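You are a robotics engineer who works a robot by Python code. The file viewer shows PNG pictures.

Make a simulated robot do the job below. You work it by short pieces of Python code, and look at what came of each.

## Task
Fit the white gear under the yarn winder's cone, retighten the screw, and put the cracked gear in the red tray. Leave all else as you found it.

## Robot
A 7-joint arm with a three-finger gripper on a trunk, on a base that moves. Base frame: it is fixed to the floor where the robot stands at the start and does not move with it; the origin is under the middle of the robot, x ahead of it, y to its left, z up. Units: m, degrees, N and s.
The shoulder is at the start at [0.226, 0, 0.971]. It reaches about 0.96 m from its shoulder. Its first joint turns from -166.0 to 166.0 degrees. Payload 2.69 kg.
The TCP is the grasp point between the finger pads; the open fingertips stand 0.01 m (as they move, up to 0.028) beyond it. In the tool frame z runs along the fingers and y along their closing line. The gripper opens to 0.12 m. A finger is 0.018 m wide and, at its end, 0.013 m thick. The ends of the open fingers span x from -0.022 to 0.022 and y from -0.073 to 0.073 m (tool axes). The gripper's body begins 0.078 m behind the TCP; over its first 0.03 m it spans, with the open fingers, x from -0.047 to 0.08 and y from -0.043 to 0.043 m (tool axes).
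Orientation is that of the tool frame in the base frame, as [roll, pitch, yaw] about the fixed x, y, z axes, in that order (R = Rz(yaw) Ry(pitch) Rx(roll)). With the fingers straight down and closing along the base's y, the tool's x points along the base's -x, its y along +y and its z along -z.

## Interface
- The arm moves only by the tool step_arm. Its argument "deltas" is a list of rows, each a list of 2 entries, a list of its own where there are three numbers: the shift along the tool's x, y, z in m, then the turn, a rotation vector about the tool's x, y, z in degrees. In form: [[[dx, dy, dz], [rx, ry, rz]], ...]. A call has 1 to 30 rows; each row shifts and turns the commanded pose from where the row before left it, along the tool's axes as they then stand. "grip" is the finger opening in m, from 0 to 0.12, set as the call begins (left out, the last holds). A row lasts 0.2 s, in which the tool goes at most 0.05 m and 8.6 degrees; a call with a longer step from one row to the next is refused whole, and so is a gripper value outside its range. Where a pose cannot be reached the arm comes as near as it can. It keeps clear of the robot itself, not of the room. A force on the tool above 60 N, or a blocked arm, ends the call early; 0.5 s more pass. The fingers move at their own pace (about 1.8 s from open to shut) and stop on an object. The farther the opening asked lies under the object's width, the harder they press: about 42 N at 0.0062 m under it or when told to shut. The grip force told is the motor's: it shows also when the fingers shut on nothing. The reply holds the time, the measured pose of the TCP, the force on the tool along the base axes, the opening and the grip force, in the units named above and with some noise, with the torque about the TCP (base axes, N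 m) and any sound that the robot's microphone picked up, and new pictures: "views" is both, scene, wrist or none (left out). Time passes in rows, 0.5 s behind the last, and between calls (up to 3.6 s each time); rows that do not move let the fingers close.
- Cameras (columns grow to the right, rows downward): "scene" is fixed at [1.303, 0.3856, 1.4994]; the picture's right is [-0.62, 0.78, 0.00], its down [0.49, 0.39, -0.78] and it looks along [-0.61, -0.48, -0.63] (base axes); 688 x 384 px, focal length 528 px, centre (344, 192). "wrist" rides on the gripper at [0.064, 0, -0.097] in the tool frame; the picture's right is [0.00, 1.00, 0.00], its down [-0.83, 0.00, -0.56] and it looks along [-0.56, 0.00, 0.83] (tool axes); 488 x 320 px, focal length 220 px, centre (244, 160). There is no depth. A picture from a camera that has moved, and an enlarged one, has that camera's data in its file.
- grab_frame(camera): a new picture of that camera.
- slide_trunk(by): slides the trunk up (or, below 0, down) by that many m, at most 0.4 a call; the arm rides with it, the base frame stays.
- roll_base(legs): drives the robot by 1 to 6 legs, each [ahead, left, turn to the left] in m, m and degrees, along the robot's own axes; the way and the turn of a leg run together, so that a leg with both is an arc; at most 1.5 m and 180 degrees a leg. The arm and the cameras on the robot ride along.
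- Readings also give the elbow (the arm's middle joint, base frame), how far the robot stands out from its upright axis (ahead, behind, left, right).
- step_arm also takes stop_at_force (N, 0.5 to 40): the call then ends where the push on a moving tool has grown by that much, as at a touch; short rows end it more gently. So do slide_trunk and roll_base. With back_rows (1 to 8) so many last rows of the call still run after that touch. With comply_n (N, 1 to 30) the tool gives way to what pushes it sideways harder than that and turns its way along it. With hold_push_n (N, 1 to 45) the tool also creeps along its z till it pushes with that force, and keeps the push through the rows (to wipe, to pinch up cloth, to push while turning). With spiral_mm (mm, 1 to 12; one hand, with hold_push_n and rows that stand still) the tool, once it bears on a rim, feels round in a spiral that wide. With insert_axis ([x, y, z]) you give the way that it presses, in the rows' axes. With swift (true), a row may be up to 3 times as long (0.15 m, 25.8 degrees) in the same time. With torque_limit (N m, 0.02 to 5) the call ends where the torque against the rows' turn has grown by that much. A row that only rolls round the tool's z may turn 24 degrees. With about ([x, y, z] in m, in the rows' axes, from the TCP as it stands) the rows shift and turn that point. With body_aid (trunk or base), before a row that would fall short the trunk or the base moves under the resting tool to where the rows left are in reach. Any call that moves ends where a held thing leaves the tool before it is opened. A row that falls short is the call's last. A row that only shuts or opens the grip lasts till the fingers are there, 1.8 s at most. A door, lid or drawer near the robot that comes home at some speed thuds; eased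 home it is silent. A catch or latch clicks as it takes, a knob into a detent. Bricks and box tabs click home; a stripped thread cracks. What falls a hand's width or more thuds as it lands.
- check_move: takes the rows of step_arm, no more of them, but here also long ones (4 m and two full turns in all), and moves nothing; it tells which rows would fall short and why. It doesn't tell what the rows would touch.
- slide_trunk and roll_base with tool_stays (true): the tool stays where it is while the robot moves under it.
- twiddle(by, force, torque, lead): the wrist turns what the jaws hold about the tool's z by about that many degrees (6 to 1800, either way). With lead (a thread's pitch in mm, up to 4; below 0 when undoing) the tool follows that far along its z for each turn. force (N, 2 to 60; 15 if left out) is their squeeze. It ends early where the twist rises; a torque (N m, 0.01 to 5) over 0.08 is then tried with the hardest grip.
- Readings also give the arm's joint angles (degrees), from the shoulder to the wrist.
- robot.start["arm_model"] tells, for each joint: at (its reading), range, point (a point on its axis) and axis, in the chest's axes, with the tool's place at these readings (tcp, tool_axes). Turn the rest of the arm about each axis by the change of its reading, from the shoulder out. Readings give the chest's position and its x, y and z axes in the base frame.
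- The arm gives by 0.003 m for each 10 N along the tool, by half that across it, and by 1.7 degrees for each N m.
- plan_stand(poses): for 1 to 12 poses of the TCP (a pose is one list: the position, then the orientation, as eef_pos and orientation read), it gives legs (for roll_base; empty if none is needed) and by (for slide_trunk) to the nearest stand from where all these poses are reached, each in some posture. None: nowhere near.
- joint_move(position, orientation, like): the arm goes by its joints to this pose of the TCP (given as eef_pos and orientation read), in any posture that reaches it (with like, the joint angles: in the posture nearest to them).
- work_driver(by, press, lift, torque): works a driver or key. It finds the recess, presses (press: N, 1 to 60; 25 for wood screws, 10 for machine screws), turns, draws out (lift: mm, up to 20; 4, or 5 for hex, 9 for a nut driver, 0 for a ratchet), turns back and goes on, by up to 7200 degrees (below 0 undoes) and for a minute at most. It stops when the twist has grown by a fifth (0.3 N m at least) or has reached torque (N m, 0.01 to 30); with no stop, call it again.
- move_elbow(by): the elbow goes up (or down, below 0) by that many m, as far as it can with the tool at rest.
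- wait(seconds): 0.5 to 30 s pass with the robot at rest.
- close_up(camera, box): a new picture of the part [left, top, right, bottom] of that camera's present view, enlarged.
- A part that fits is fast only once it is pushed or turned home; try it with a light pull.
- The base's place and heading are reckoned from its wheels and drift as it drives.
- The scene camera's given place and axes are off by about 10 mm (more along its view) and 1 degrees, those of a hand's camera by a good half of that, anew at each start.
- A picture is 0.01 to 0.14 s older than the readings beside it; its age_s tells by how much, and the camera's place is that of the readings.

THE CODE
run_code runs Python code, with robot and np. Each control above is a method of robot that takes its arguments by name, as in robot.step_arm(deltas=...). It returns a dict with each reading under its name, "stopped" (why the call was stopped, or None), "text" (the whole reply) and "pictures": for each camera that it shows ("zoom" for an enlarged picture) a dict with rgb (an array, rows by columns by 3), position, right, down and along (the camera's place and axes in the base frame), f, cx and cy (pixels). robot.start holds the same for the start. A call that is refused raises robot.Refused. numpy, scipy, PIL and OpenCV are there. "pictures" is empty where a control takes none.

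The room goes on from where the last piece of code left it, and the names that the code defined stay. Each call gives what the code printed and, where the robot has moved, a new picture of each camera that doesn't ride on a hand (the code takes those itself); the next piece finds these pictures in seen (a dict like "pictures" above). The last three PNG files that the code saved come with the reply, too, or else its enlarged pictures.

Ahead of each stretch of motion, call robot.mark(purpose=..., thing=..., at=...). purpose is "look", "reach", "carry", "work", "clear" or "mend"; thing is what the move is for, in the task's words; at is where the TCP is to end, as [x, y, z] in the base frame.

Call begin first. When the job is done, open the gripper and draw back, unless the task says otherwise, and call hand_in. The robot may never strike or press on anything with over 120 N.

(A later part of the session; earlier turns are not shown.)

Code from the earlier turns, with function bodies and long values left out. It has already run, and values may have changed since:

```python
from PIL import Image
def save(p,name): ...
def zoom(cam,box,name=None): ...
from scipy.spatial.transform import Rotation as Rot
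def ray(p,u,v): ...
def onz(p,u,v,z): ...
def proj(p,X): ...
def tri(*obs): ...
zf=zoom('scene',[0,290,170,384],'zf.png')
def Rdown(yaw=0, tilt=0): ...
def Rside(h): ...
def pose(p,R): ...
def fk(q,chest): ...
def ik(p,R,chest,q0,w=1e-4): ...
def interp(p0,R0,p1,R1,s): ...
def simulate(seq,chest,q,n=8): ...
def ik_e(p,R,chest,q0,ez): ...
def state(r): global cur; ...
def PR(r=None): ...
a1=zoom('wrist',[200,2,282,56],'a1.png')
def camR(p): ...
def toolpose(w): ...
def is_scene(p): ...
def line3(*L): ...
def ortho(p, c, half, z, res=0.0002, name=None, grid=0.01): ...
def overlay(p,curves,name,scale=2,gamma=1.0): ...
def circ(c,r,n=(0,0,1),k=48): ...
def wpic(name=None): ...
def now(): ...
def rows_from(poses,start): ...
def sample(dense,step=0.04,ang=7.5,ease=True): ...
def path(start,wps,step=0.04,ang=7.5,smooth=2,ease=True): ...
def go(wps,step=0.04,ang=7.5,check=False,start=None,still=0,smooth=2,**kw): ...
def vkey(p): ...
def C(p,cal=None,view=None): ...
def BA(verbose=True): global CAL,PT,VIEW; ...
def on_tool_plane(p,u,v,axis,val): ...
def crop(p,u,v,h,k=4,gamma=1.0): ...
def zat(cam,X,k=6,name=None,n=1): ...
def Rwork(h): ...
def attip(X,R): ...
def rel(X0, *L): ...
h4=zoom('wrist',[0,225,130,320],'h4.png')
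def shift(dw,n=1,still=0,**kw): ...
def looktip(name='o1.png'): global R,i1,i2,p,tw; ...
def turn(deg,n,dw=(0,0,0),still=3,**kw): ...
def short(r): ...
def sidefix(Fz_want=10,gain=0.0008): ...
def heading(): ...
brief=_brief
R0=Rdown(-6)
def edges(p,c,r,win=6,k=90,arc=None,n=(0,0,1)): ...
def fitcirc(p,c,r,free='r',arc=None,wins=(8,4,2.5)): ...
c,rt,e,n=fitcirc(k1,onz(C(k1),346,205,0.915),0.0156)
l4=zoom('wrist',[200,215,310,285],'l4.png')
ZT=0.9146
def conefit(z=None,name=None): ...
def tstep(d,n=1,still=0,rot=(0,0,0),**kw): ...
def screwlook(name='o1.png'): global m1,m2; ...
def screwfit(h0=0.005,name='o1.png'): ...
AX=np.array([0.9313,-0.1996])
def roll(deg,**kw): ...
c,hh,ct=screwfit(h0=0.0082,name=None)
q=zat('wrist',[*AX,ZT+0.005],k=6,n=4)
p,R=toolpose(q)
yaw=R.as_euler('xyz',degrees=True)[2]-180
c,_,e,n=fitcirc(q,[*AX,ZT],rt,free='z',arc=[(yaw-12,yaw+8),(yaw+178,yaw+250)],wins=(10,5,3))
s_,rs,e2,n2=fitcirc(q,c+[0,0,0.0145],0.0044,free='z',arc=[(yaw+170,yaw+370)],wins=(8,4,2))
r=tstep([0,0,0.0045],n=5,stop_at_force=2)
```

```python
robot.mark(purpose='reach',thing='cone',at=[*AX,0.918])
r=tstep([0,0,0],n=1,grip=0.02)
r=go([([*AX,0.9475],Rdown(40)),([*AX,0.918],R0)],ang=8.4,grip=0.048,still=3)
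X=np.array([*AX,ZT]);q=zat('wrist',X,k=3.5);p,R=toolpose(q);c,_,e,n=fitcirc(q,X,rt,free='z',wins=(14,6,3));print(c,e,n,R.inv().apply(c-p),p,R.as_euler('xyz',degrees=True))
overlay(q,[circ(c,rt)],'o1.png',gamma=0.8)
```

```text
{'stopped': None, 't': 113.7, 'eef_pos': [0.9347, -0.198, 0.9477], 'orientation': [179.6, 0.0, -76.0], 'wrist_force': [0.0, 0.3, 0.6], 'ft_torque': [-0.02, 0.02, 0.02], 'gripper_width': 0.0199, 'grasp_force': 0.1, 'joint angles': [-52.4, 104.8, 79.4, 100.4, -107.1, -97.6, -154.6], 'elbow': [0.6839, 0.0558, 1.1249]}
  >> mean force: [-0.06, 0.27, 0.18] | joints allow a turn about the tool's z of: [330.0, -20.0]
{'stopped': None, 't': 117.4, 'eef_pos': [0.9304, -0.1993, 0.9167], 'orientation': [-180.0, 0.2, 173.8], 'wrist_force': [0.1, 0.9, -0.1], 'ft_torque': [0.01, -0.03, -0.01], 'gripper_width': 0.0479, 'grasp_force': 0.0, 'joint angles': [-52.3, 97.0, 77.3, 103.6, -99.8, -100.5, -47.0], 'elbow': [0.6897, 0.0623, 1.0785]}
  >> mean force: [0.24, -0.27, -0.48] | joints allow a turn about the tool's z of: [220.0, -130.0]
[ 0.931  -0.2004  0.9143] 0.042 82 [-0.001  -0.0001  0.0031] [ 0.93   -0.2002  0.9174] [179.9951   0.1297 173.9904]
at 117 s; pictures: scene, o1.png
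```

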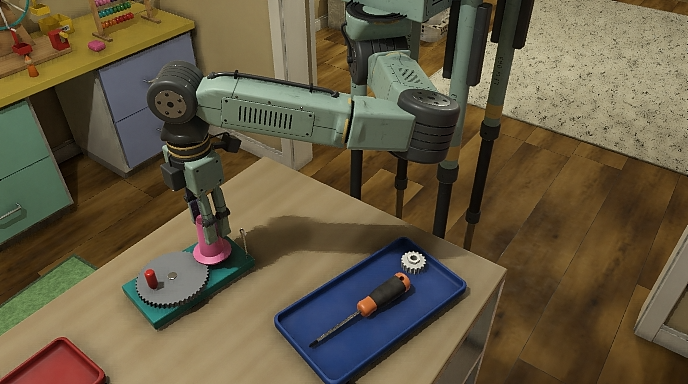

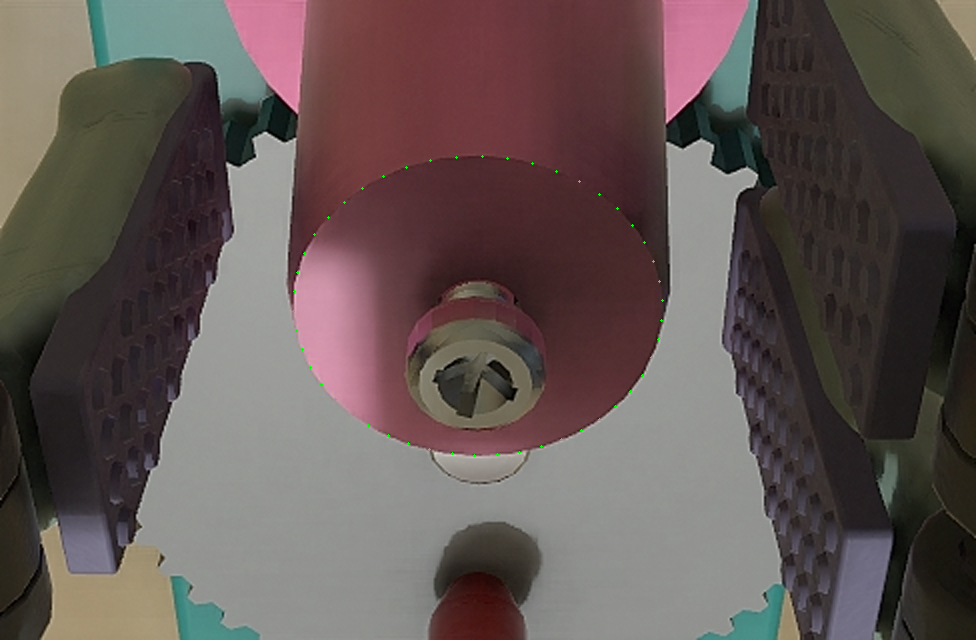

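```python
r=tstep([-0.001,-0.0002,0],n=1,still=3,grip=0.029)
CONE_GRAB=now();print(CONE_GRAB[0],CONE_GRAB[1].as_euler('xyz',degrees=True))
robot.mark(purpose='carry',thing='cone',at=[0.80,-0.2,0.88])
r=shift(np.array([0,0,0.018]),n=9,stop_at_force=8)
q=zat('wrist',now()[0]+[0,0,-0.004],k=3.5,name='o1.png');l1=zat('scene',[*AX,0.86],k=5,name='l1.png')
```

```text
{'stopped': None, 't': 118.7, 'eef_pos': [0.9307, -0.2004, 0.9174], 'orientation': [-179.9, 0.3, 173.8], 'wrist_force': [0.6, -1.3, -0.1], 'ft_torque': [-0.01, -0.01, 0.0], 'gripper_width': 0.0344, 'grasp_force': 24.9, 'joint angles': [-52.1, 96.9, 77.2, 103.3, -99.7, -100.4, -46.9], 'elbow': [0.6917, 0.0635, 1.0808]}
  >> mean force: [0.5, -1.29, 0.23] | joints allow a turn about the tool's z of: [220.0, -130.0]
[ 0.9314 -0.199   0.9162] [-179.9558    0.2534  173.8963]
{'stopped': "stopped in row 6: the force on the tool changed by as much as was asked; the commanded pose now lies on the row's line, as far along as the tool got", 't': 120.4, 'eef_pos': [0.9311, -0.198, 0.9226], 'orientation': [-179.9, 0.2, 173.8], 'wrist_force': [0.4, 1.1, -1.6], 'ft_torque': [0.01, 0.01, -0.01], 'gripper_width': 0.0344, 'grasp_force': 25.1, 'joint angles': [-52.9, 100.6, 79.2, 103.1, -102.7, -97.6, -46.1], 'elbow': [0.6885, 0.0637, 1.0986]}
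  >> joints allow a turn about the tool's z of: [220.0, -130.0] | stopped in row 6: the force on the tool changed by as much as was asked; the commanded pose now lies on the row's line, as far along as the tool got
at 120 s; pictures: scene, o1.png, l1.png
```

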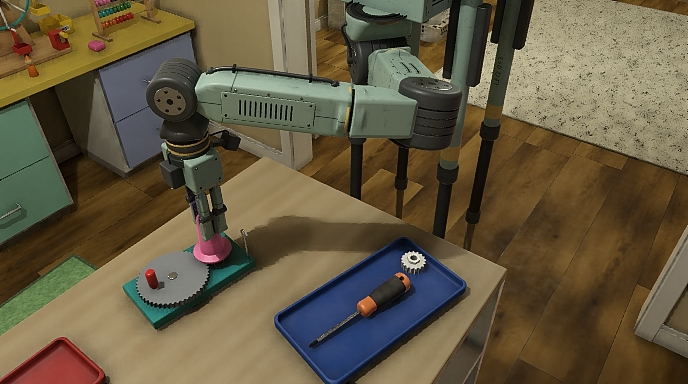

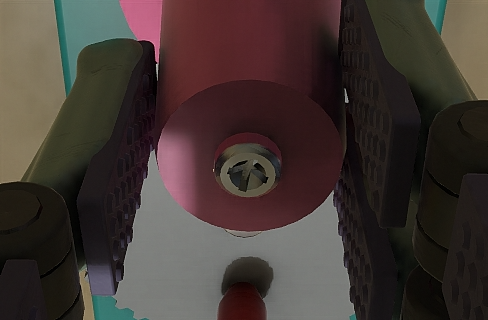

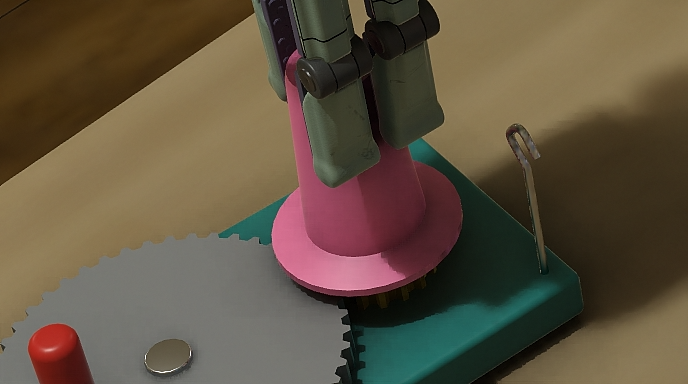

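```python
robot.mark(purpose='mend',thing='screw',at=[*AX,0.925])
print(now()[0])
r=shift(np.array([0,0,0.0012]),n=1,still=2);print(now()[0])
r=tstep([0,0,0],n=6,rot=(0,0,-30),torque_limit=0.15,still=2);print(now()[0])
q=zat('wrist',now()[0]+[0,0,-0.004],k=3.5);overlay(q,[],'o1.png',gamma=0.7);l1=zoom('scene',[110,195,280,340],'l1.png')
```

```text
[ 0.931  -0.1987  0.9219]
{'stopped': None, 't': 121.1, 'eef_pos': [0.9311, -0.1981, 0.9226], 'orientation': [-179.9, 0.2, 173.8], 'wrist_force': [-0.7, -0.3, -3.4], 'ft_torque': [0.01, 0.02, 0.02], 'gripper_width': 0.0344, 'grasp_force': 25.5, 'joint angles': [-52.8, 100.6, 79.2, 103.1, -102.8, -97.7, -46.1], 'elbow': [0.6885, 0.0637, 1.0986]}
  >> mean force: [-0.64, -0.37, -2.89] | joints allow a turn about the tool's z of: [220.0, -130.0]
[ 0.9309 -0.1988  0.922 ]
{'stopped': None, 't': 122.8, 'eef_pos': [0.9312, -0.1984, 0.9226], 'orientation': [-179.9, 0.2, -155.7], 'wrist_force': [0.8, 0.0, -2.2], 'ft_torque': [-0.01, -0.01, -0.01], 'gripper_width': 0.0344, 'grasp_force': 25.3, 'joint angles': [-53.0, 102.4, 80.6, 103.0, -104.1, -96.1, -76.2], 'elbow': [0.6819, 0.0617, 1.1117]}
  >> mean force: [0.4, 0.16, -2.73] | joints allow a turn about the tool's z of: [250.0, -100.0]
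[ 0.9323 -0.2001  0.9221]
at 123 s; pictures: scene, o1.png, l1.png
```

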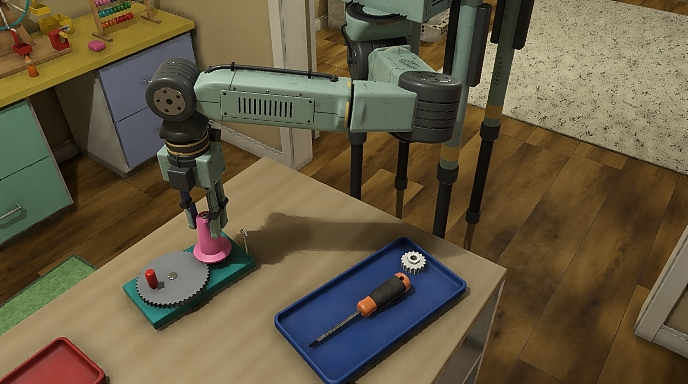

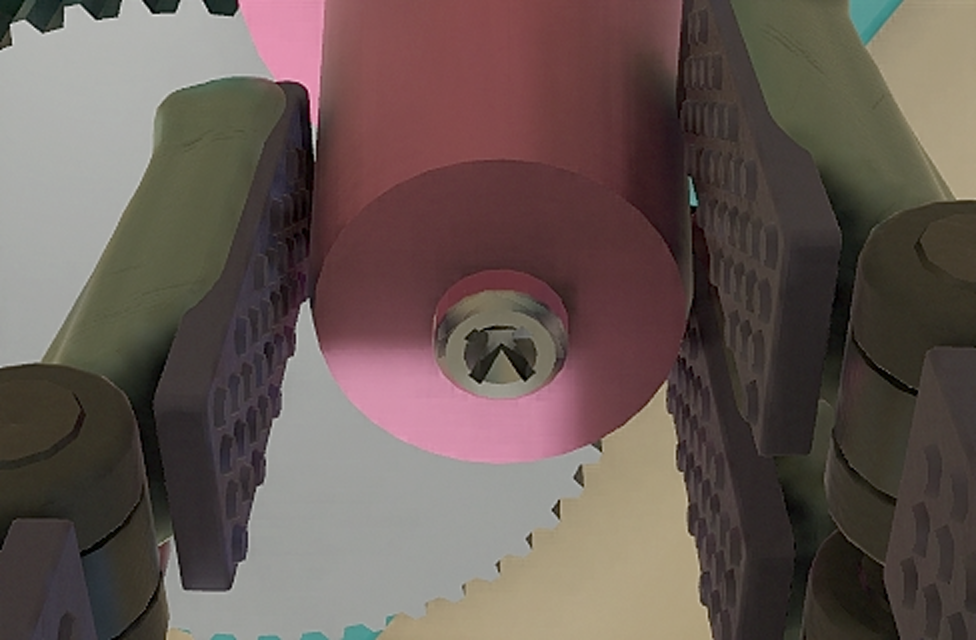

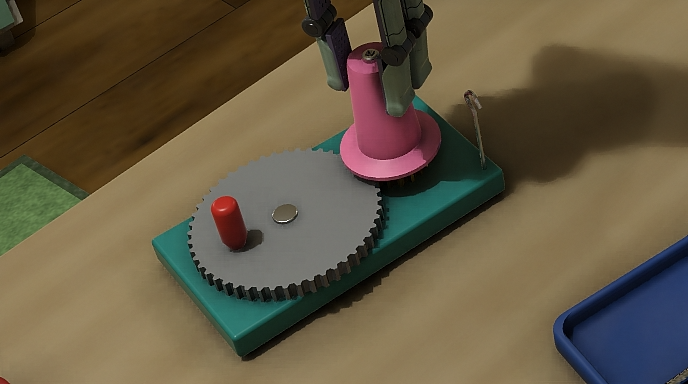

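```python
r=shift(np.array([0,0,-0.0015]),n=2,still=2);print(now()[0])
r=shift(np.array([0,0,-0.007]),n=7,stop_at_force=2.5);print(now()[0])
l1=zat('scene',[*AX,0.87],k=5,name='l1.png')
```

```text
{'stopped': None, 't': 123.7, 'eef_pos': [0.9312, -0.1984, 0.9225], 'orientation': [-179.9, 0.2, -155.7], 'wrist_force': [0.6, 0.4, -1.0], 'ft_torque': [0.01, -0.01, -0.01], 'gripper_width': 0.0344, 'grasp_force': 25.2, 'joint angles': [-53.0, 102.3, 80.6, 103.0, -104.0, -96.1, -76.1], 'elbow': [0.6856, 0.0594, 1.1096]}
  >> mean force: [0.25, 0.08, -0.54] | joints allow a turn about the tool's z of: [250.0, -100.0]
[ 0.9323 -0.2001  0.9219]
{'stopped': "stopped in row 7: the force on the tool changed by as much as was asked; the commanded pose now lies on the row's line, as far along as the tool got", 't': 125.6, 'eef_pos': [0.931, -0.1971, 0.9185], 'orientation': [179.9, 0.3, -155.8], 'wrist_force': [1.5, 0.2, 0.3], 'ft_torque': [-0.03, -0.05, 0.01], 'gripper_width': 0.0344, 'grasp_force': 25.0, 'joint angles': [-53.2, 102.6, 81.4, 103.4, -104.1, -95.2, -76.1], 'elbow': [0.6828, 0.0622, 1.1131]}
  >> joints allow a turn about the tool's z of: [250.0, -100.0] | stopped in row 7: the force on the tool changed by as much as was asked; the commanded pose now lies on the row's line, as far along as the tool got
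[ 0.9313 -0.1986  0.9188]
at 126 s; pictures: scene, l1.png
```

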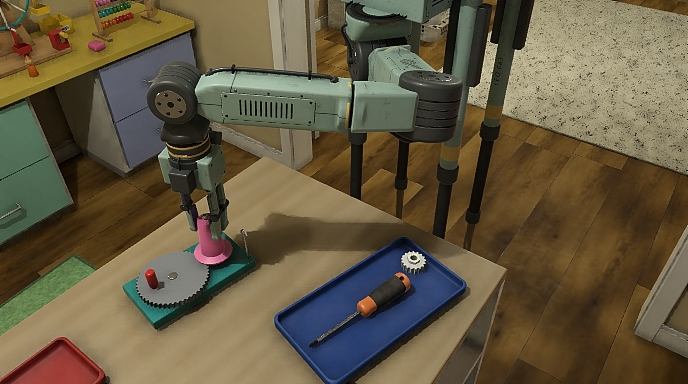

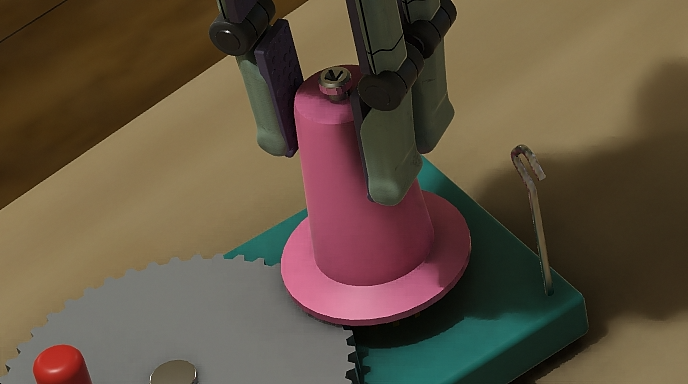

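```python
def conefull(z=ZT,name=None,k=3.5,h0=0.0095,xy=None):
    X=np.array([*(AX if xy is None else xy),z]);q=zat('wrist',X,k=k,n=2);p,R=toolpose(q);c,_,e,n=fitcirc(q,X,rt,free='z',wins=(14,6,3))
    s_,rs,e2,n2=fitcirc(q,c+[0,0,h0],0.0043,free='r',wins=(5,3,2))
    o,dd=ray(C(q,view={}),*proj(C(q,view={}),s_));t=((c-o)[:2]@dd[:2])/(dd[:2]@dd[:2]);hh=(o+t*dd)[2]-c[2]
    print('cone',c,e,n,'in tool',R.inv().apply(c-p),'head %.4f r %.4f'%(hh,rs),'tcp',p,R.as_euler('xyz',degrees=True))
    if name: overlay(q,[circ(c,rt),circ(s_,rs,k=16)],name,gamma=0.75)
    return c,hh
c,hh=conefull(name='o1.png',xy=[0.9305,-0.199],h0=0.009)
```

```text
cone [ 0.9303 -0.198   0.9158] 0.041 81 in tool [0.0006 0.001  0.003 ] head 0.0097 r 0.0044 tcp [ 0.9313 -0.1986  0.9188] [ 179.9783    0.2354 -155.6587]
at 126 s; pictures: o1.png
```

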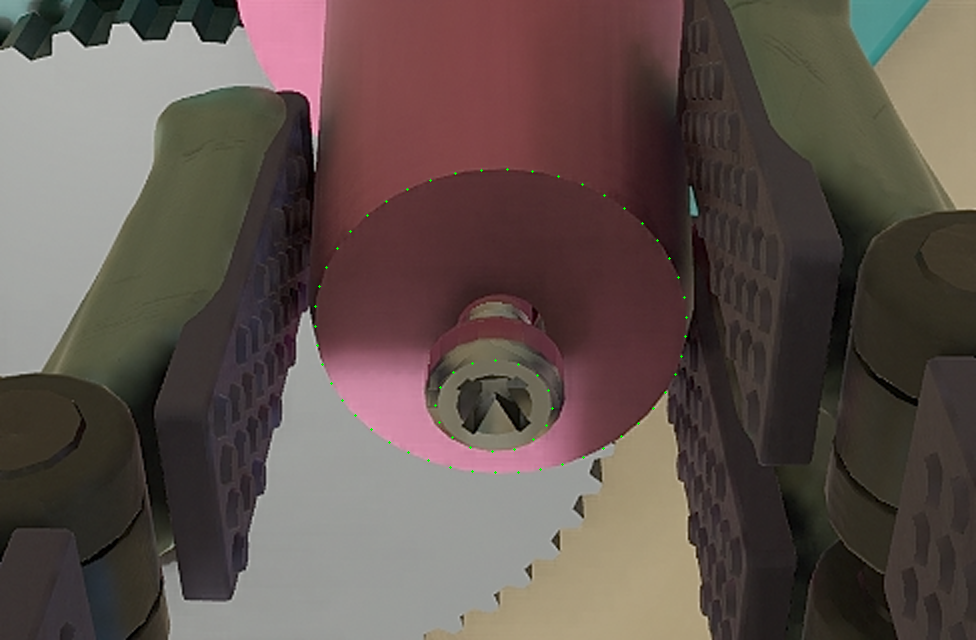

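```python
AX=np.array([0.9305,-0.1988])
r=tstep([0,0,0],grip=0.042)
st=now();c0=st[0]+st[1].apply([0.0006,0.001,0.003]);Rn=st[1]*Rot.from_euler('z',150,degrees=True)
tgt=c0-Rn.apply([0,0.0012,0.0333])
r=go([(st[0]+[0,0,0.03],st[1]*Rot.from_euler('z',60,degrees=True)),(tgt,Rn)],start=st,ang=8.4,smooth=1)
r=tstep([0,0,0],grip=0.018)
c,hh,ct=screwfit(h0=0.0097)
```

```text
{'stopped': None, 't': 126.2, 'eef_pos': [0.9309, -0.1971, 0.9183], 'orientation': [179.9, 0.3, -155.8], 'wrist_force': [0.0, -1.0, 0.0], 'ft_torque': [0.02, -0.05, -0.01], 'gripper_width': 0.042, 'grasp_force': 0.1, 'joint angles': [-53.1, 101.9, 80.9, 103.4, -103.5, -95.9, -76.2], 'elbow': [0.68, 0.0597, 1.1063]}
  >> mean force: [0.49, -0.18, 0.0] | joints allow a turn about the tool's z of: [250.0, -100.0]
{'stopped': None, 't': 130.4, 'eef_pos': [0.9297, -0.1981, 0.9471], 'orientation': [180.0, 0.1, 54.0], 'wrist_force': [0.1, 0.4, -0.5], 'ft_torque': [-0.03, 0.01, 0.02], 'gripper_width': 0.042, 'grasp_force': 0.0, 'joint angles': [-52.4, 101.1, 76.3, 101.8, -103.9, -100.8, 73.8], 'elbow': [0.6841, 0.0605, 1.1073]}
  >> joints allow a turn about the tool's z of: [100.0, -250.0]
{'stopped': None, 't': 131.1, 'eef_pos': [0.9297, -0.1982, 0.9472], 'orientation': [180.0, 0.1, 54.0], 'wrist_force': [-0.3, 0.5, -0.3], 'ft_torque': [0.02, 0.01, -0.01], 'gripper_width': 0.0181, 'grasp_force': 0.1, 'joint angles': [-52.4, 101.1, 76.3, 101.8, -103.9, -100.8, 73.8], 'elbow': [0.6836, 0.0596, 1.1065]}
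  >> mean force: [-0.03, 0.34, 0.0] | joints allow a turn about the tool's z of: [100.0, -250.0]
cone [ 0.9306 -0.1985  0.9142] 0.024 24 in tool [0.001  0.0011 0.0327] head top above cone 0.0088 r 0.0045 0.087 tcp [ 0.9291 -0.1987  0.9469] [179.8806  -0.0631  53.9541]
at 131 s; pictures: scene, o1.png
```

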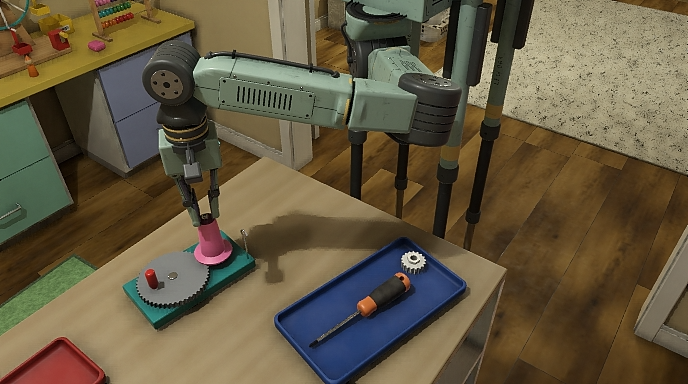

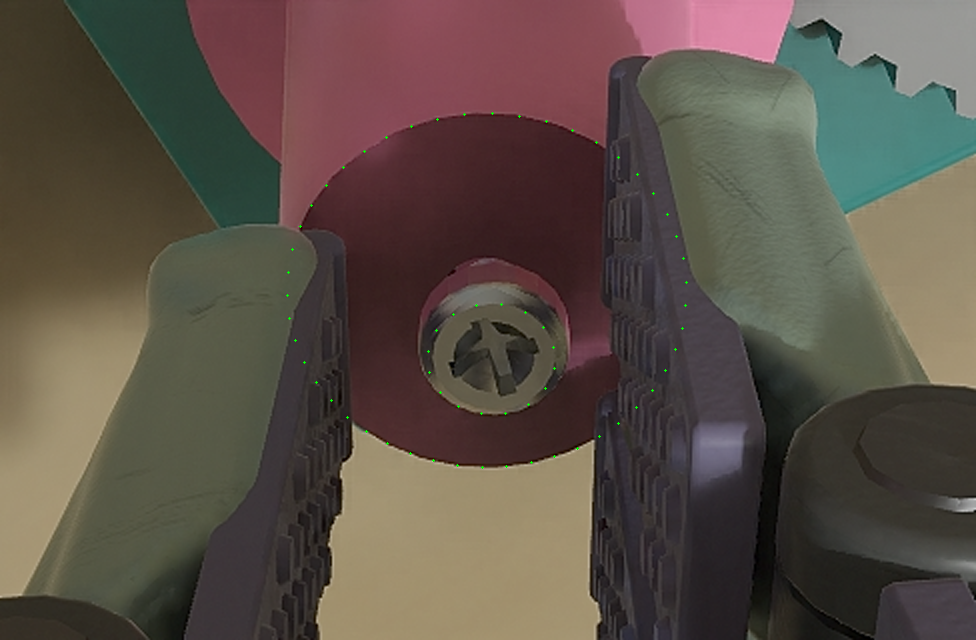

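```python
r=tstep([0.001,0.0004,0],n=1,still=4,grip=0.005)
n=12;w=np.ones(n);w[0]=w[-1]=.5;w/=w.sum()
r=state(robot.step_arm(deltas=[[[0,0,0],[0,0,float(-220*x)]] for x in w]+[[[0,0,-0.0013],[0,0,0]]]+[[[0,0,0],[0,0,0]]]*4));brief(r)
screwlook()
```

```text
{'stopped': None, 't': 132.3, 'eef_pos': [0.9305, -0.1965, 0.9478], 'orientation': [180.0, 0.1, 54.0], 'wrist_force': [0.7, -0.2, -0.3], 'ft_torque': [-0.02, 0.04, 0.03], 'gripper_width': 0.0083, 'grasp_force': 31.6, 'joint angles': [-52.3, 101.2, 76.2, 101.5, -103.9, -100.9, 74.1], 'elbow': [0.6863, 0.0614, 1.1056]}
  >> mean force: [0.36, -0.24, 0.21] | joints allow a turn about the tool's z of: [100.0, -250.0]
{'stopped': None, 't': 135.7, 'eef_pos': [0.9319, -0.1969, 0.9498], 'orientation': [-179.4, -0.3, -85.8], 'wrist_force': [3.6, 0.2, -0.4], 'ft_torque': [-0.03, -0.08, -0.02], 'gripper_width': 0.0083, 'grasp_force': 30.7, 'joint angles': [-54.2, 110.8, 83.4, 101.6, -111.4, -91.4, -143.4], 'elbow': [0.6674, 0.0551, 1.1608]}
  >> mean force: [3.78, -0.72, -0.25] | joints allow a turn about the tool's z of: [320.0, -30.0]
tcp [ 0.932  -0.1976  0.949 ] [-179.5645   -0.3342  -85.6217]
at 136 s; pictures: scene, o1.png
```

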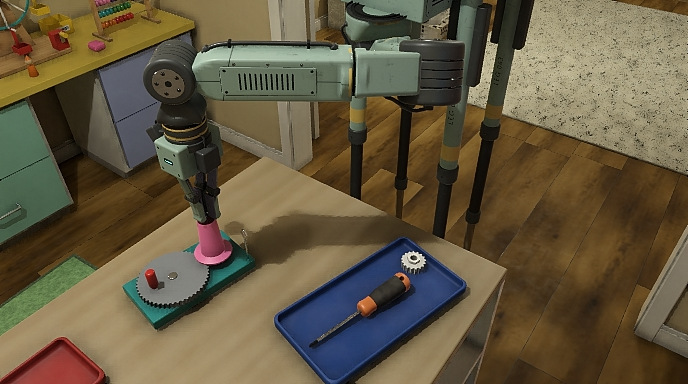

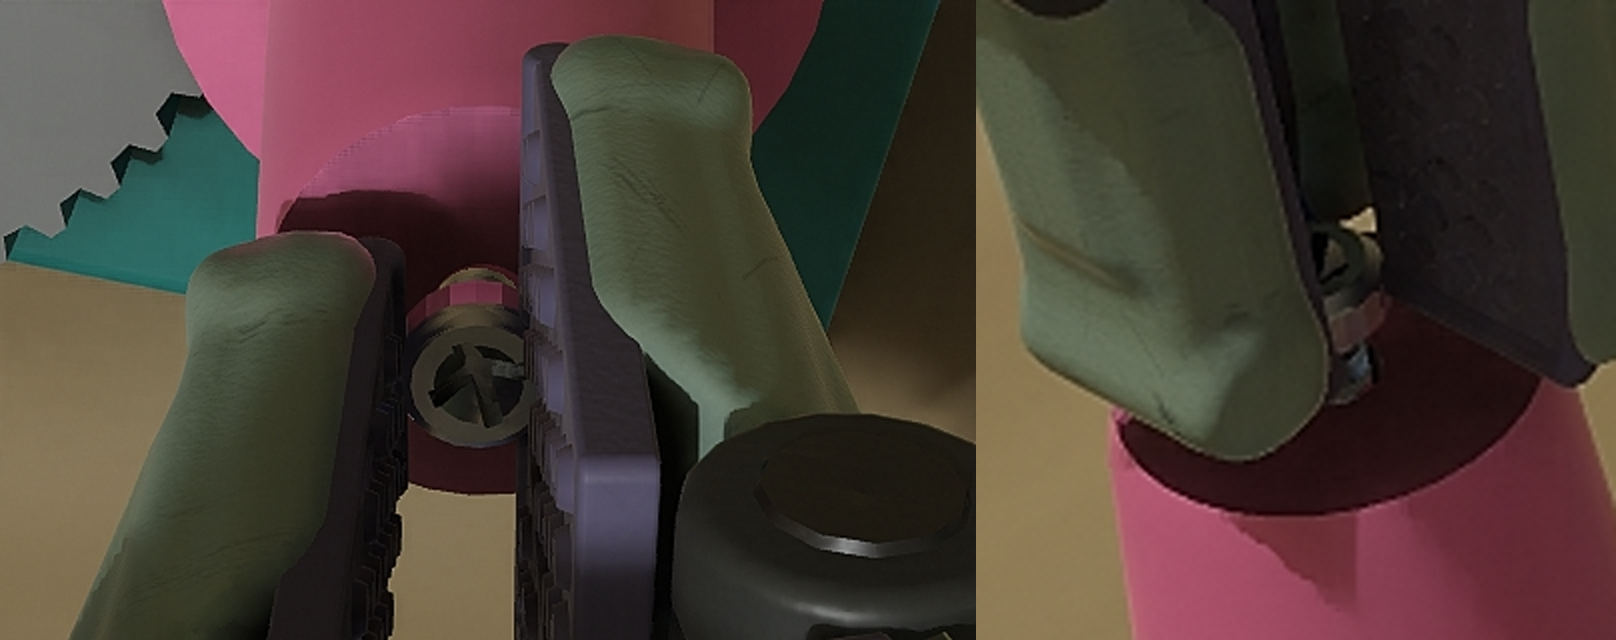

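```python
r=shift(np.array([0.0008,0,-0.0005]),n=1,still=2)
r=tstep([0,0,0],grip=0.02)
AX=np.array([0.930,-0.198])
robot.mark(purpose='reach',thing='cone',at=[*AX,0.918])
r=go([([*AX,0.9485],Rdown(40)),([*AX,0.918],R0)],ang=8.4,grip=0.046,still=3)
c,hh=conefull(name='o1.png')
```

```text
{'stopped': None, 't': 136.4, 'eef_pos': [0.9319, -0.1969, 0.9498], 'orientation': [-179.4, -0.3, -85.8], 'wrist_force': [3.3, -0.3, -0.3], 'ft_torque': [0.02, -0.07, 0.0], 'gripper_width': 0.0083, 'grasp_force': 30.7, 'joint angles': [-54.2, 110.8, 83.4, 101.6, -111.4, -91.4, -143.4], 'elbow': [0.6674, 0.0551, 1.1608]}
  >> mean force: [3.76, -0.45, 0.4] | joints allow a turn about the tool's z of: [320.0, -30.0]
{'stopped': None, 't': 137.2, 'eef_pos': [0.9305, -0.1969, 0.9486], 'orientation': [-179.8, 0.2, -85.6], 'wrist_force': [0.5, 0.3, 0.6], 'ft_torque': [0.01, -0.03, -0.01], 'gripper_width': 0.0202, 'grasp_force': 0.1, 'joint angles': [-54.0, 110.9, 83.6, 101.4, -111.4, -91.8, -143.4], 'elbow': [0.6678, 0.0546, 1.1579]}
  >> mean force: [1.05, 0.02, 0.08] | joints allow a turn about the tool's z of: [320.0, -30.0]
{'stopped': None, 't': 140.6, 'eef_pos': [0.9288, -0.1978, 0.9176], 'orientation': [-179.8, -0.2, 173.7], 'wrist_force': [-0.2, -0.6, 0.0], 'ft_torque': [-0.01, -0.03, -0.01], 'gripper_width': 0.0464, 'grasp_force': 0.0, 'joint angles': [-52.8, 99.8, 79.3, 103.3, -102.4, -98.0, -46.1], 'elbow': [0.6863, 0.0619, 1.0939]}
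  >> mean force: [-0.24, -0.42, -0.62] | joints allow a turn about the tool's z of: [220.0, -130.0]
cone [ 0.9297 -0.1981  0.9156] 0.026 81 in tool [-0.0008  0.0013  0.0033] head 0.0092 r 0.0043 tcp [ 0.9287 -0.1992  0.9189] [-179.9224   -0.2178  173.759 ]
at 141 s; pictures: scene, o1.png
```

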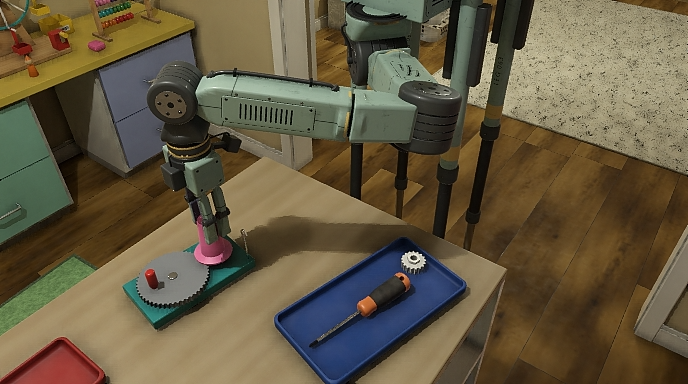

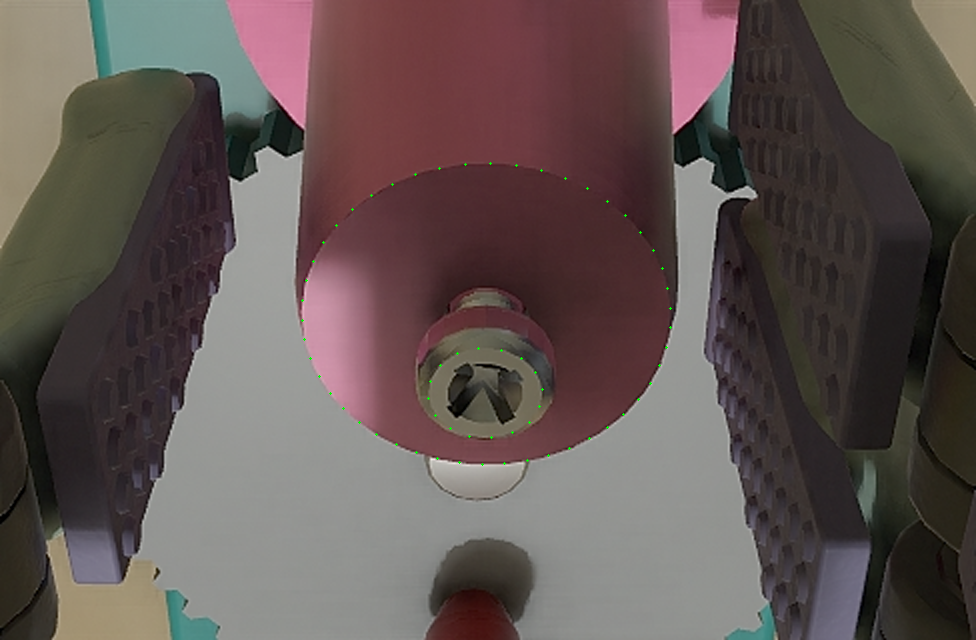

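```python
r=tstep([-0.0008,0.0006,0],n=1,still=3,grip=0.029)
CONE_GRAB=now();print(CONE_GRAB[0],CONE_GRAB[1].as_euler('xyz',degrees=True))
robot.mark(purpose='carry',thing='cone',at=[0.80,-0.2,0.88])
r=shift(np.array([0,0,0.018]),n=9,stop_at_force=6)
q=zat('wrist',now()[0]+[0,0,-0.004],k=3.5,name='o1.png');l1=zat('scene',[*AX,0.86],k=5,name='l1.png')
```

```text
{'stopped': None, 't': 141.8, 'eef_pos': [0.9293, -0.1977, 0.9177], 'orientation': [-179.8, -0.2, 173.8], 'wrist_force': [-0.1, -0.1, -0.6], 'ft_torque': [-0.02, 0.01, -0.01], 'gripper_width': 0.0343, 'grasp_force': 24.8, 'joint angles': [-52.8, 99.8, 79.3, 103.1, -102.4, -98.1, -45.9], 'elbow': [0.6863, 0.0619, 1.0939]}
  >> mean force: [-0.15, -0.01, 0.12] | joints allow a turn about the tool's z of: [220.0, -130.0]
[ 0.9303 -0.197   0.917 ] [-179.8416   -0.3271  173.7283]
{'stopped': None, 't': 143.9, 'eef_pos': [0.9287, -0.1972, 0.935], 'orientation': [-179.8, -0.2, 173.8], 'wrist_force': [0.0, 0.4, -0.5], 'ft_torque': [0.0, 0.01, 0.0], 'gripper_width': 0.0343, 'grasp_force': 24.4, 'joint angles': [-52.6, 100.8, 77.6, 102.0, -103.7, -99.6, -45.7], 'elbow': [0.6871, 0.0576, 1.1038]}
  >> joints allow a turn about the tool's z of: [220.0, -130.0]
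at 144 s; pictures: scene, o1.png, l1.png
```

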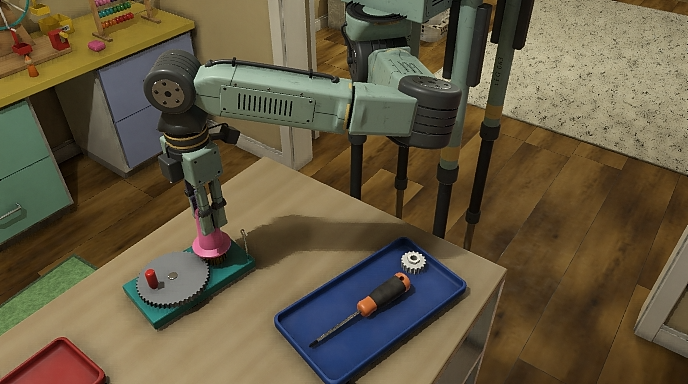

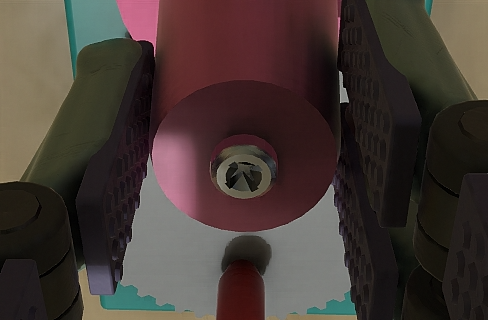

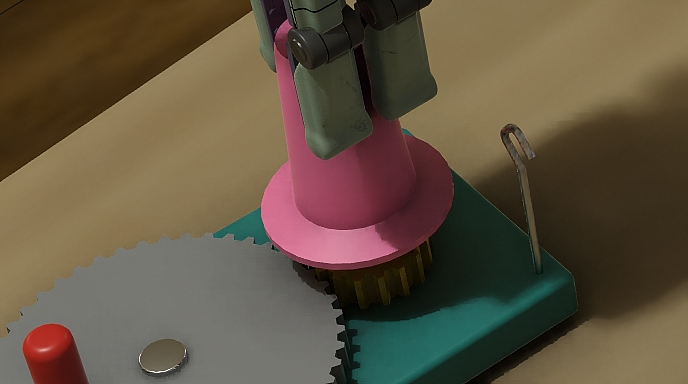

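```python
r=shift(np.array([0,0,0.07]),n=7,stop_at_force=8)
wc=wpic('w9.png');CONE_UP=toolpose(wc);print(CONE_UP[0])
l1=zat('scene',[*AX,0.895],k=3.5,name='l1.png');l1_up=l1
```

```text
{'stopped': None, 't': 147.1, 'eef_pos': [0.9301, -0.1973, 1.0056], 'orientation': [-179.8, -0.2, 173.8], 'wrist_force': [0.6, 0.3, -0.4], 'ft_torque': [0.0, -0.01, 0.04], 'gripper_width': 0.0343, 'grasp_force': 25.1, 'joint angles': [-51.1, 106.1, 72.2, 96.4, -108.9, -105.1, -44.2], 'elbow': [0.6826, 0.0477, 1.1372]}
  >> joints allow a turn about the tool's z of: [220.0, -130.0]
[ 0.9307 -0.198   1.006 ]
at 147 s; pictures: scene, w9.png, l1.png
```

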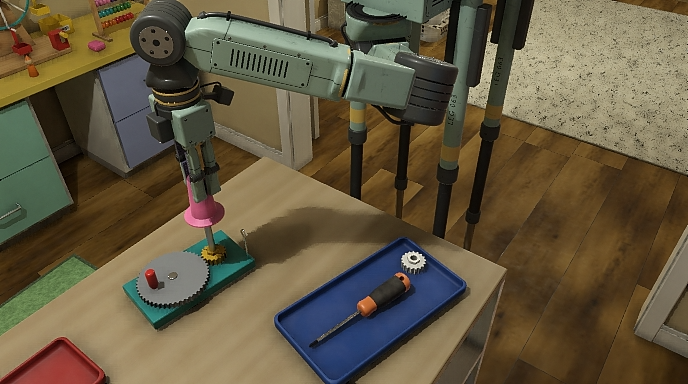

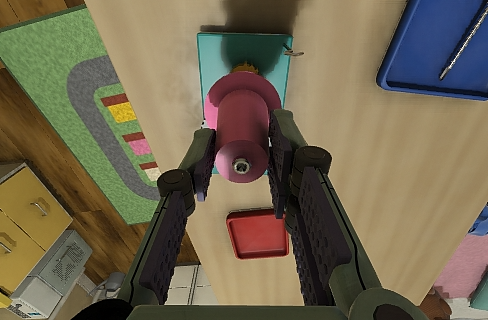

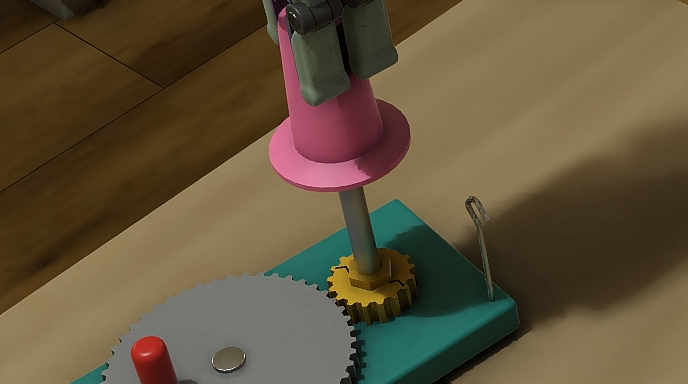

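```python
ref_w=zoom('wrist',[160,55,330,190]);ref_s=zat('scene',[*AX,0.92],k=6,n=2);old_s=zat('scene',[*AX,0.84],k=6,n=3,name='old_s.png')
Rc=Rdown(-6.2);PARK=np.array([0.80,-0.20])
st=now()
r=go([([0.86,-0.2,1.008],Rc),([*PARK,0.98],Rc),([*PARK,0.892],Rc)],step=0.025,start=st)
r=shift(np.array([0,0,-0.018]),n=9,stop_at_force=2.5);CONE_PARK=now();print(CONE_PARK[0],CONE_PARK[1].as_euler('xyz',degrees=True))
l1=zat('scene',[0.86,-0.2,0.86],k=3,name='l1.png')
```

```text
{'stopped': None, 't': 149.5, 'eef_pos': [0.8014, -0.1982, 0.8905], 'orientation': [-179.9, -0.1, 173.7], 'wrist_force': [0.3, -0.4, -0.9], 'ft_torque': [0.0, 0.01, -0.01], 'gripper_width': 0.0343, 'grasp_force': 24.8, 'joint angles': [-65.9, 97.6, 76.5, 129.6, -104.7, -95.4, -59.2], 'elbow': [0.6206, 0.1104, 1.0813]}
  >> joints allow a turn about the tool's z of: [230.0, -120.0]
{'stopped': "stopped in row 8: the force on the tool changed by as much as was asked; the commanded pose now lies on the row's line, as far along as the tool got", 't': 151.6, 'eef_pos': [0.8001, -0.1993, 0.8809], 'orientation': [-179.9, 0.0, 173.9], 'wrist_force': [0.1, 0.9, 0.3], 'ft_torque': [0.01, -0.03, 0.01], 'gripper_width': 0.0343, 'grasp_force': 25.1, 'joint angles': [-65.9, 96.7, 77.7, 130.1, -103.2, -94.8, -59.4], 'elbow': [0.6206, 0.1116, 1.0761]}
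  >> joints allow a turn about the tool's z of: [230.0, -120.0] | stopped in row 8: the force on the tool changed by as much as was asked; the commanded pose now lies on the row's line, as far along as the tool got
[ 0.8003 -0.2002  0.8812] [-179.9268   -0.0179  173.8126]
at 152 s; pictures: scene, old_s.png, l1.png
```

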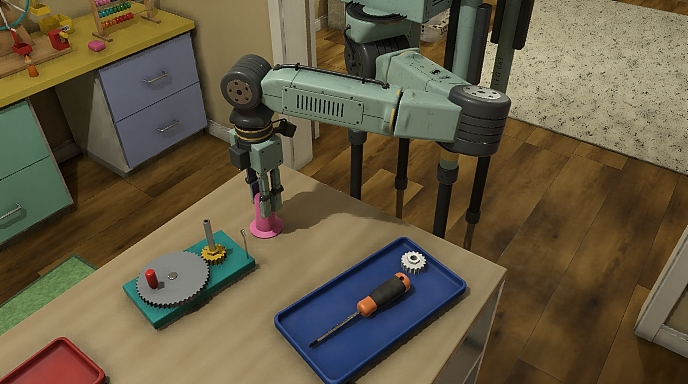

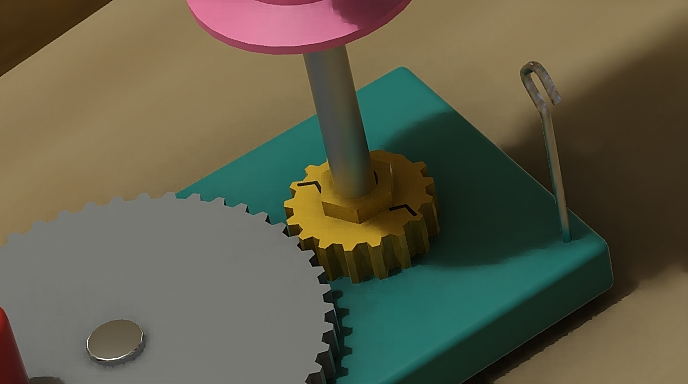

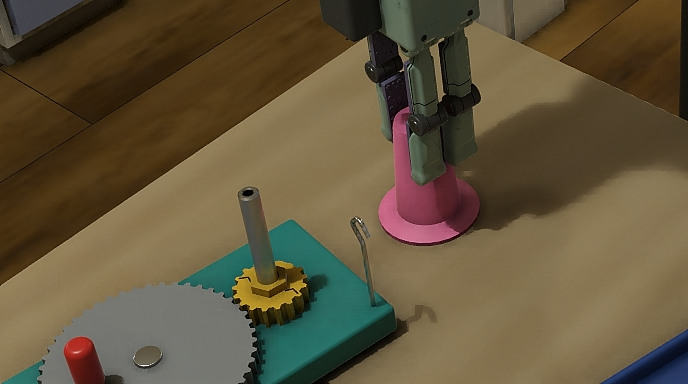

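```python
old2=zat('scene',[*AX,0.865],k=6,n=3,name='old2.png')
wq=wpic('w9.png')
im=ortho(old2,[0.945,-0.198],(0.045,0.035),0.8375,res=0.0001)
im2=ortho(a1,[0.713,0.0855],(0.045,0.035),0.821,res=0.0001)
Image.fromarray(np.hstack([im,im2])).save('o1.png')
```

```text
at 152 s; pictures: old2.png, w9.png, o1.png
```

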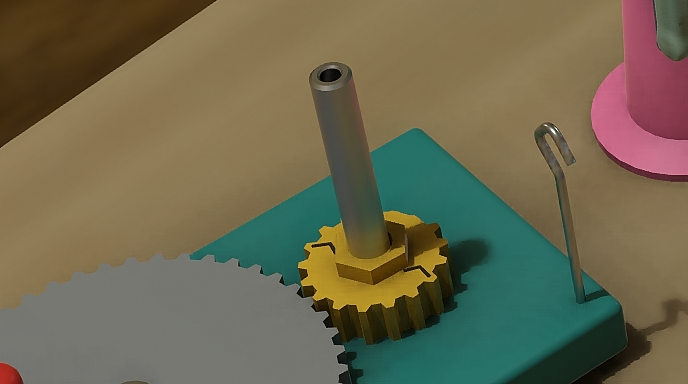

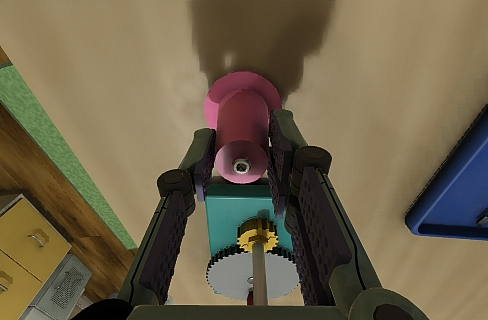

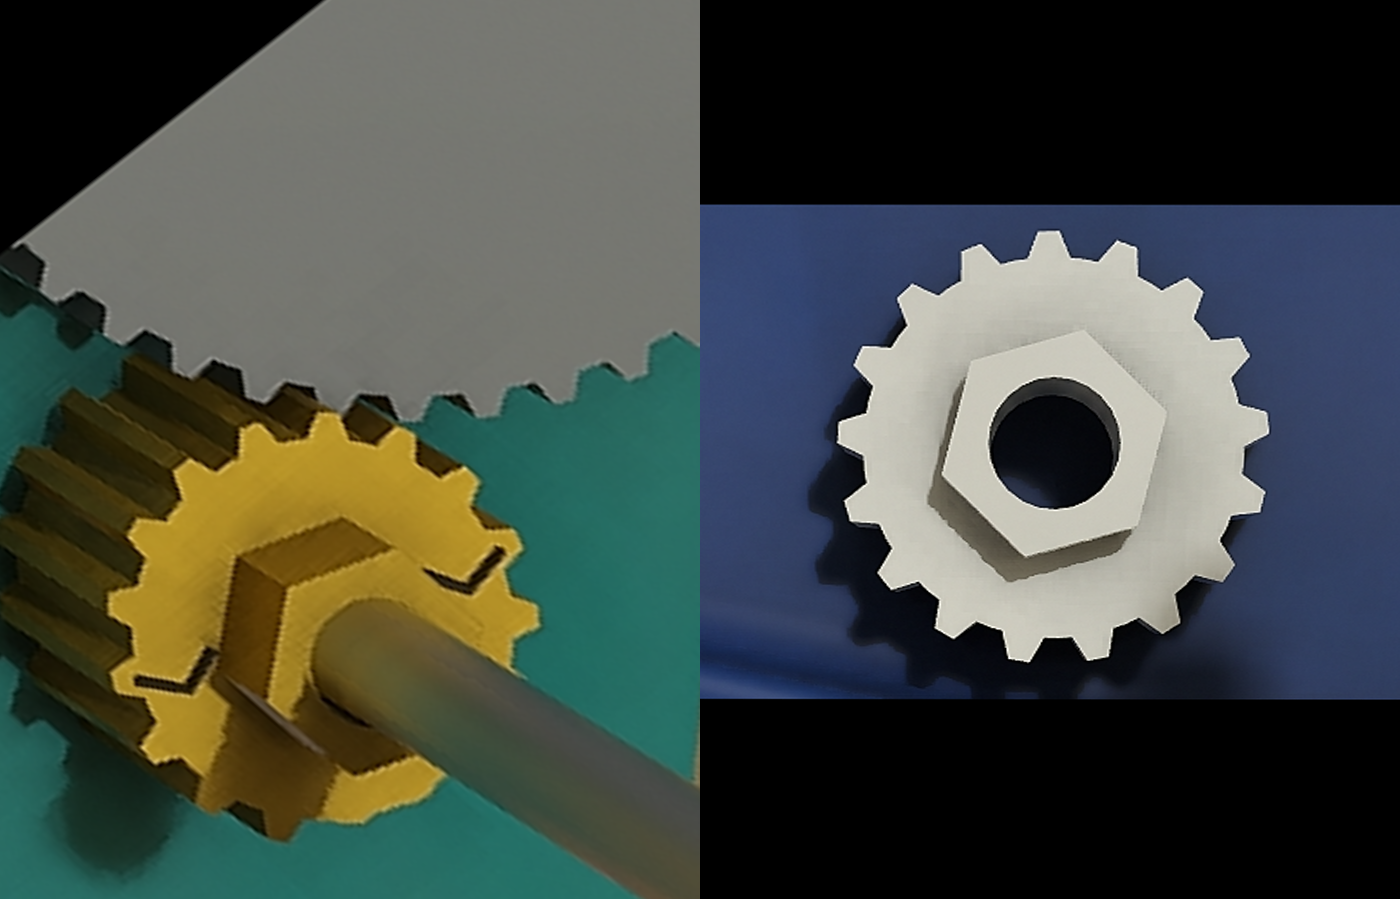

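```python
print('red rim',[onz(C(l4),*q,0.82) for q in [(108,98),(162,272),(402,255)]],[onz(C(h4),*q,0.82) for q in [(88,63),(330,82)]],[onz(C(zf),*q,0.82) for q in [(250,192),(430,345)]])
robot.mark(purpose='clear',thing='cone',at=[*PARK,0.94])
r=tstep([0,0,0],grip=0.044)
robot.mark(purpose='reach',thing='cracked gear',at=[*AX,0.853])
Rgear=Rdown(1)
r=go([([*PARK,0.955],Rc),([0.89,-0.198,0.955],Rgear),([*AX,0.95],Rgear),([*AX,0.91],Rgear)],step=0.03,grip=0.055,still=3)
w10=wpic('w10.png');p,R=toolpose(w10);print(p,R.as_euler('xyz',degrees=True))
n1=zoom('wrist',[150,55,340,200],'n1.png')
ortho(n1,[0.94,-0.198],(0.06,0.07),0.8375,res=0.00015,name='o1.png');
```

```text
red rim [array([ 1.187 , -0.2598,  0.82  ]), array([ 1.3213, -0.2549,  0.82  ]), array([ 1.317, -0.141,  0.82 ])] [array([ 1.3172, -0.2579,  0.82  ]), array([ 1.1854, -0.2607,  0.82  ])] [array([ 1.183, -0.254,  0.82 ]), array([ 1.1775, -0.1423,  0.82  ])]
{'stopped': None, 't': 152.2, 'eef_pos': [0.7998, -0.199, 0.8809], 'orientation': [-179.8, 0.0, 173.8], 'wrist_force': [0.4, 0.2, -0.3], 'ft_torque': [0.03, 0.0, 0.0], 'gripper_width': 0.0435, 'grasp_force': 0.0, 'joint angles': [-66.0, 96.7, 77.7, 130.2, -103.2, -94.8, -59.4], 'elbow': [0.6218, 0.1131, 1.077]}
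  >> mean force: [-0.15, -0.06, -0.1] | joints allow a turn about the tool's z of: [230.0, -120.0]
{'stopped': None, 't': 154.7, 'eef_pos': [0.9302, -0.1967, 0.9092], 'orientation': [179.8, 0.0, -179.4], 'wrist_force': [-0.3, -0.4, -0.2], 'ft_torque': [0.02, -0.01, 0.05], 'gripper_width': 0.0545, 'grasp_force': 0.1, 'joint angles': [-52.9, 99.7, 80.2, 103.6, -101.7, -97.3, -53.0], 'elbow': [0.687, 0.0622, 1.0953]}
  >> mean force: [0.3, 0.4, 0.06] | joints allow a turn about the tool's z of: [220.0, -120.0]
[ 0.9306 -0.1973  0.9099] [ 179.8146    0.0123 -179.2563]
at 155 s; pictures: scene, w10.png, n1.png, o1.png
```

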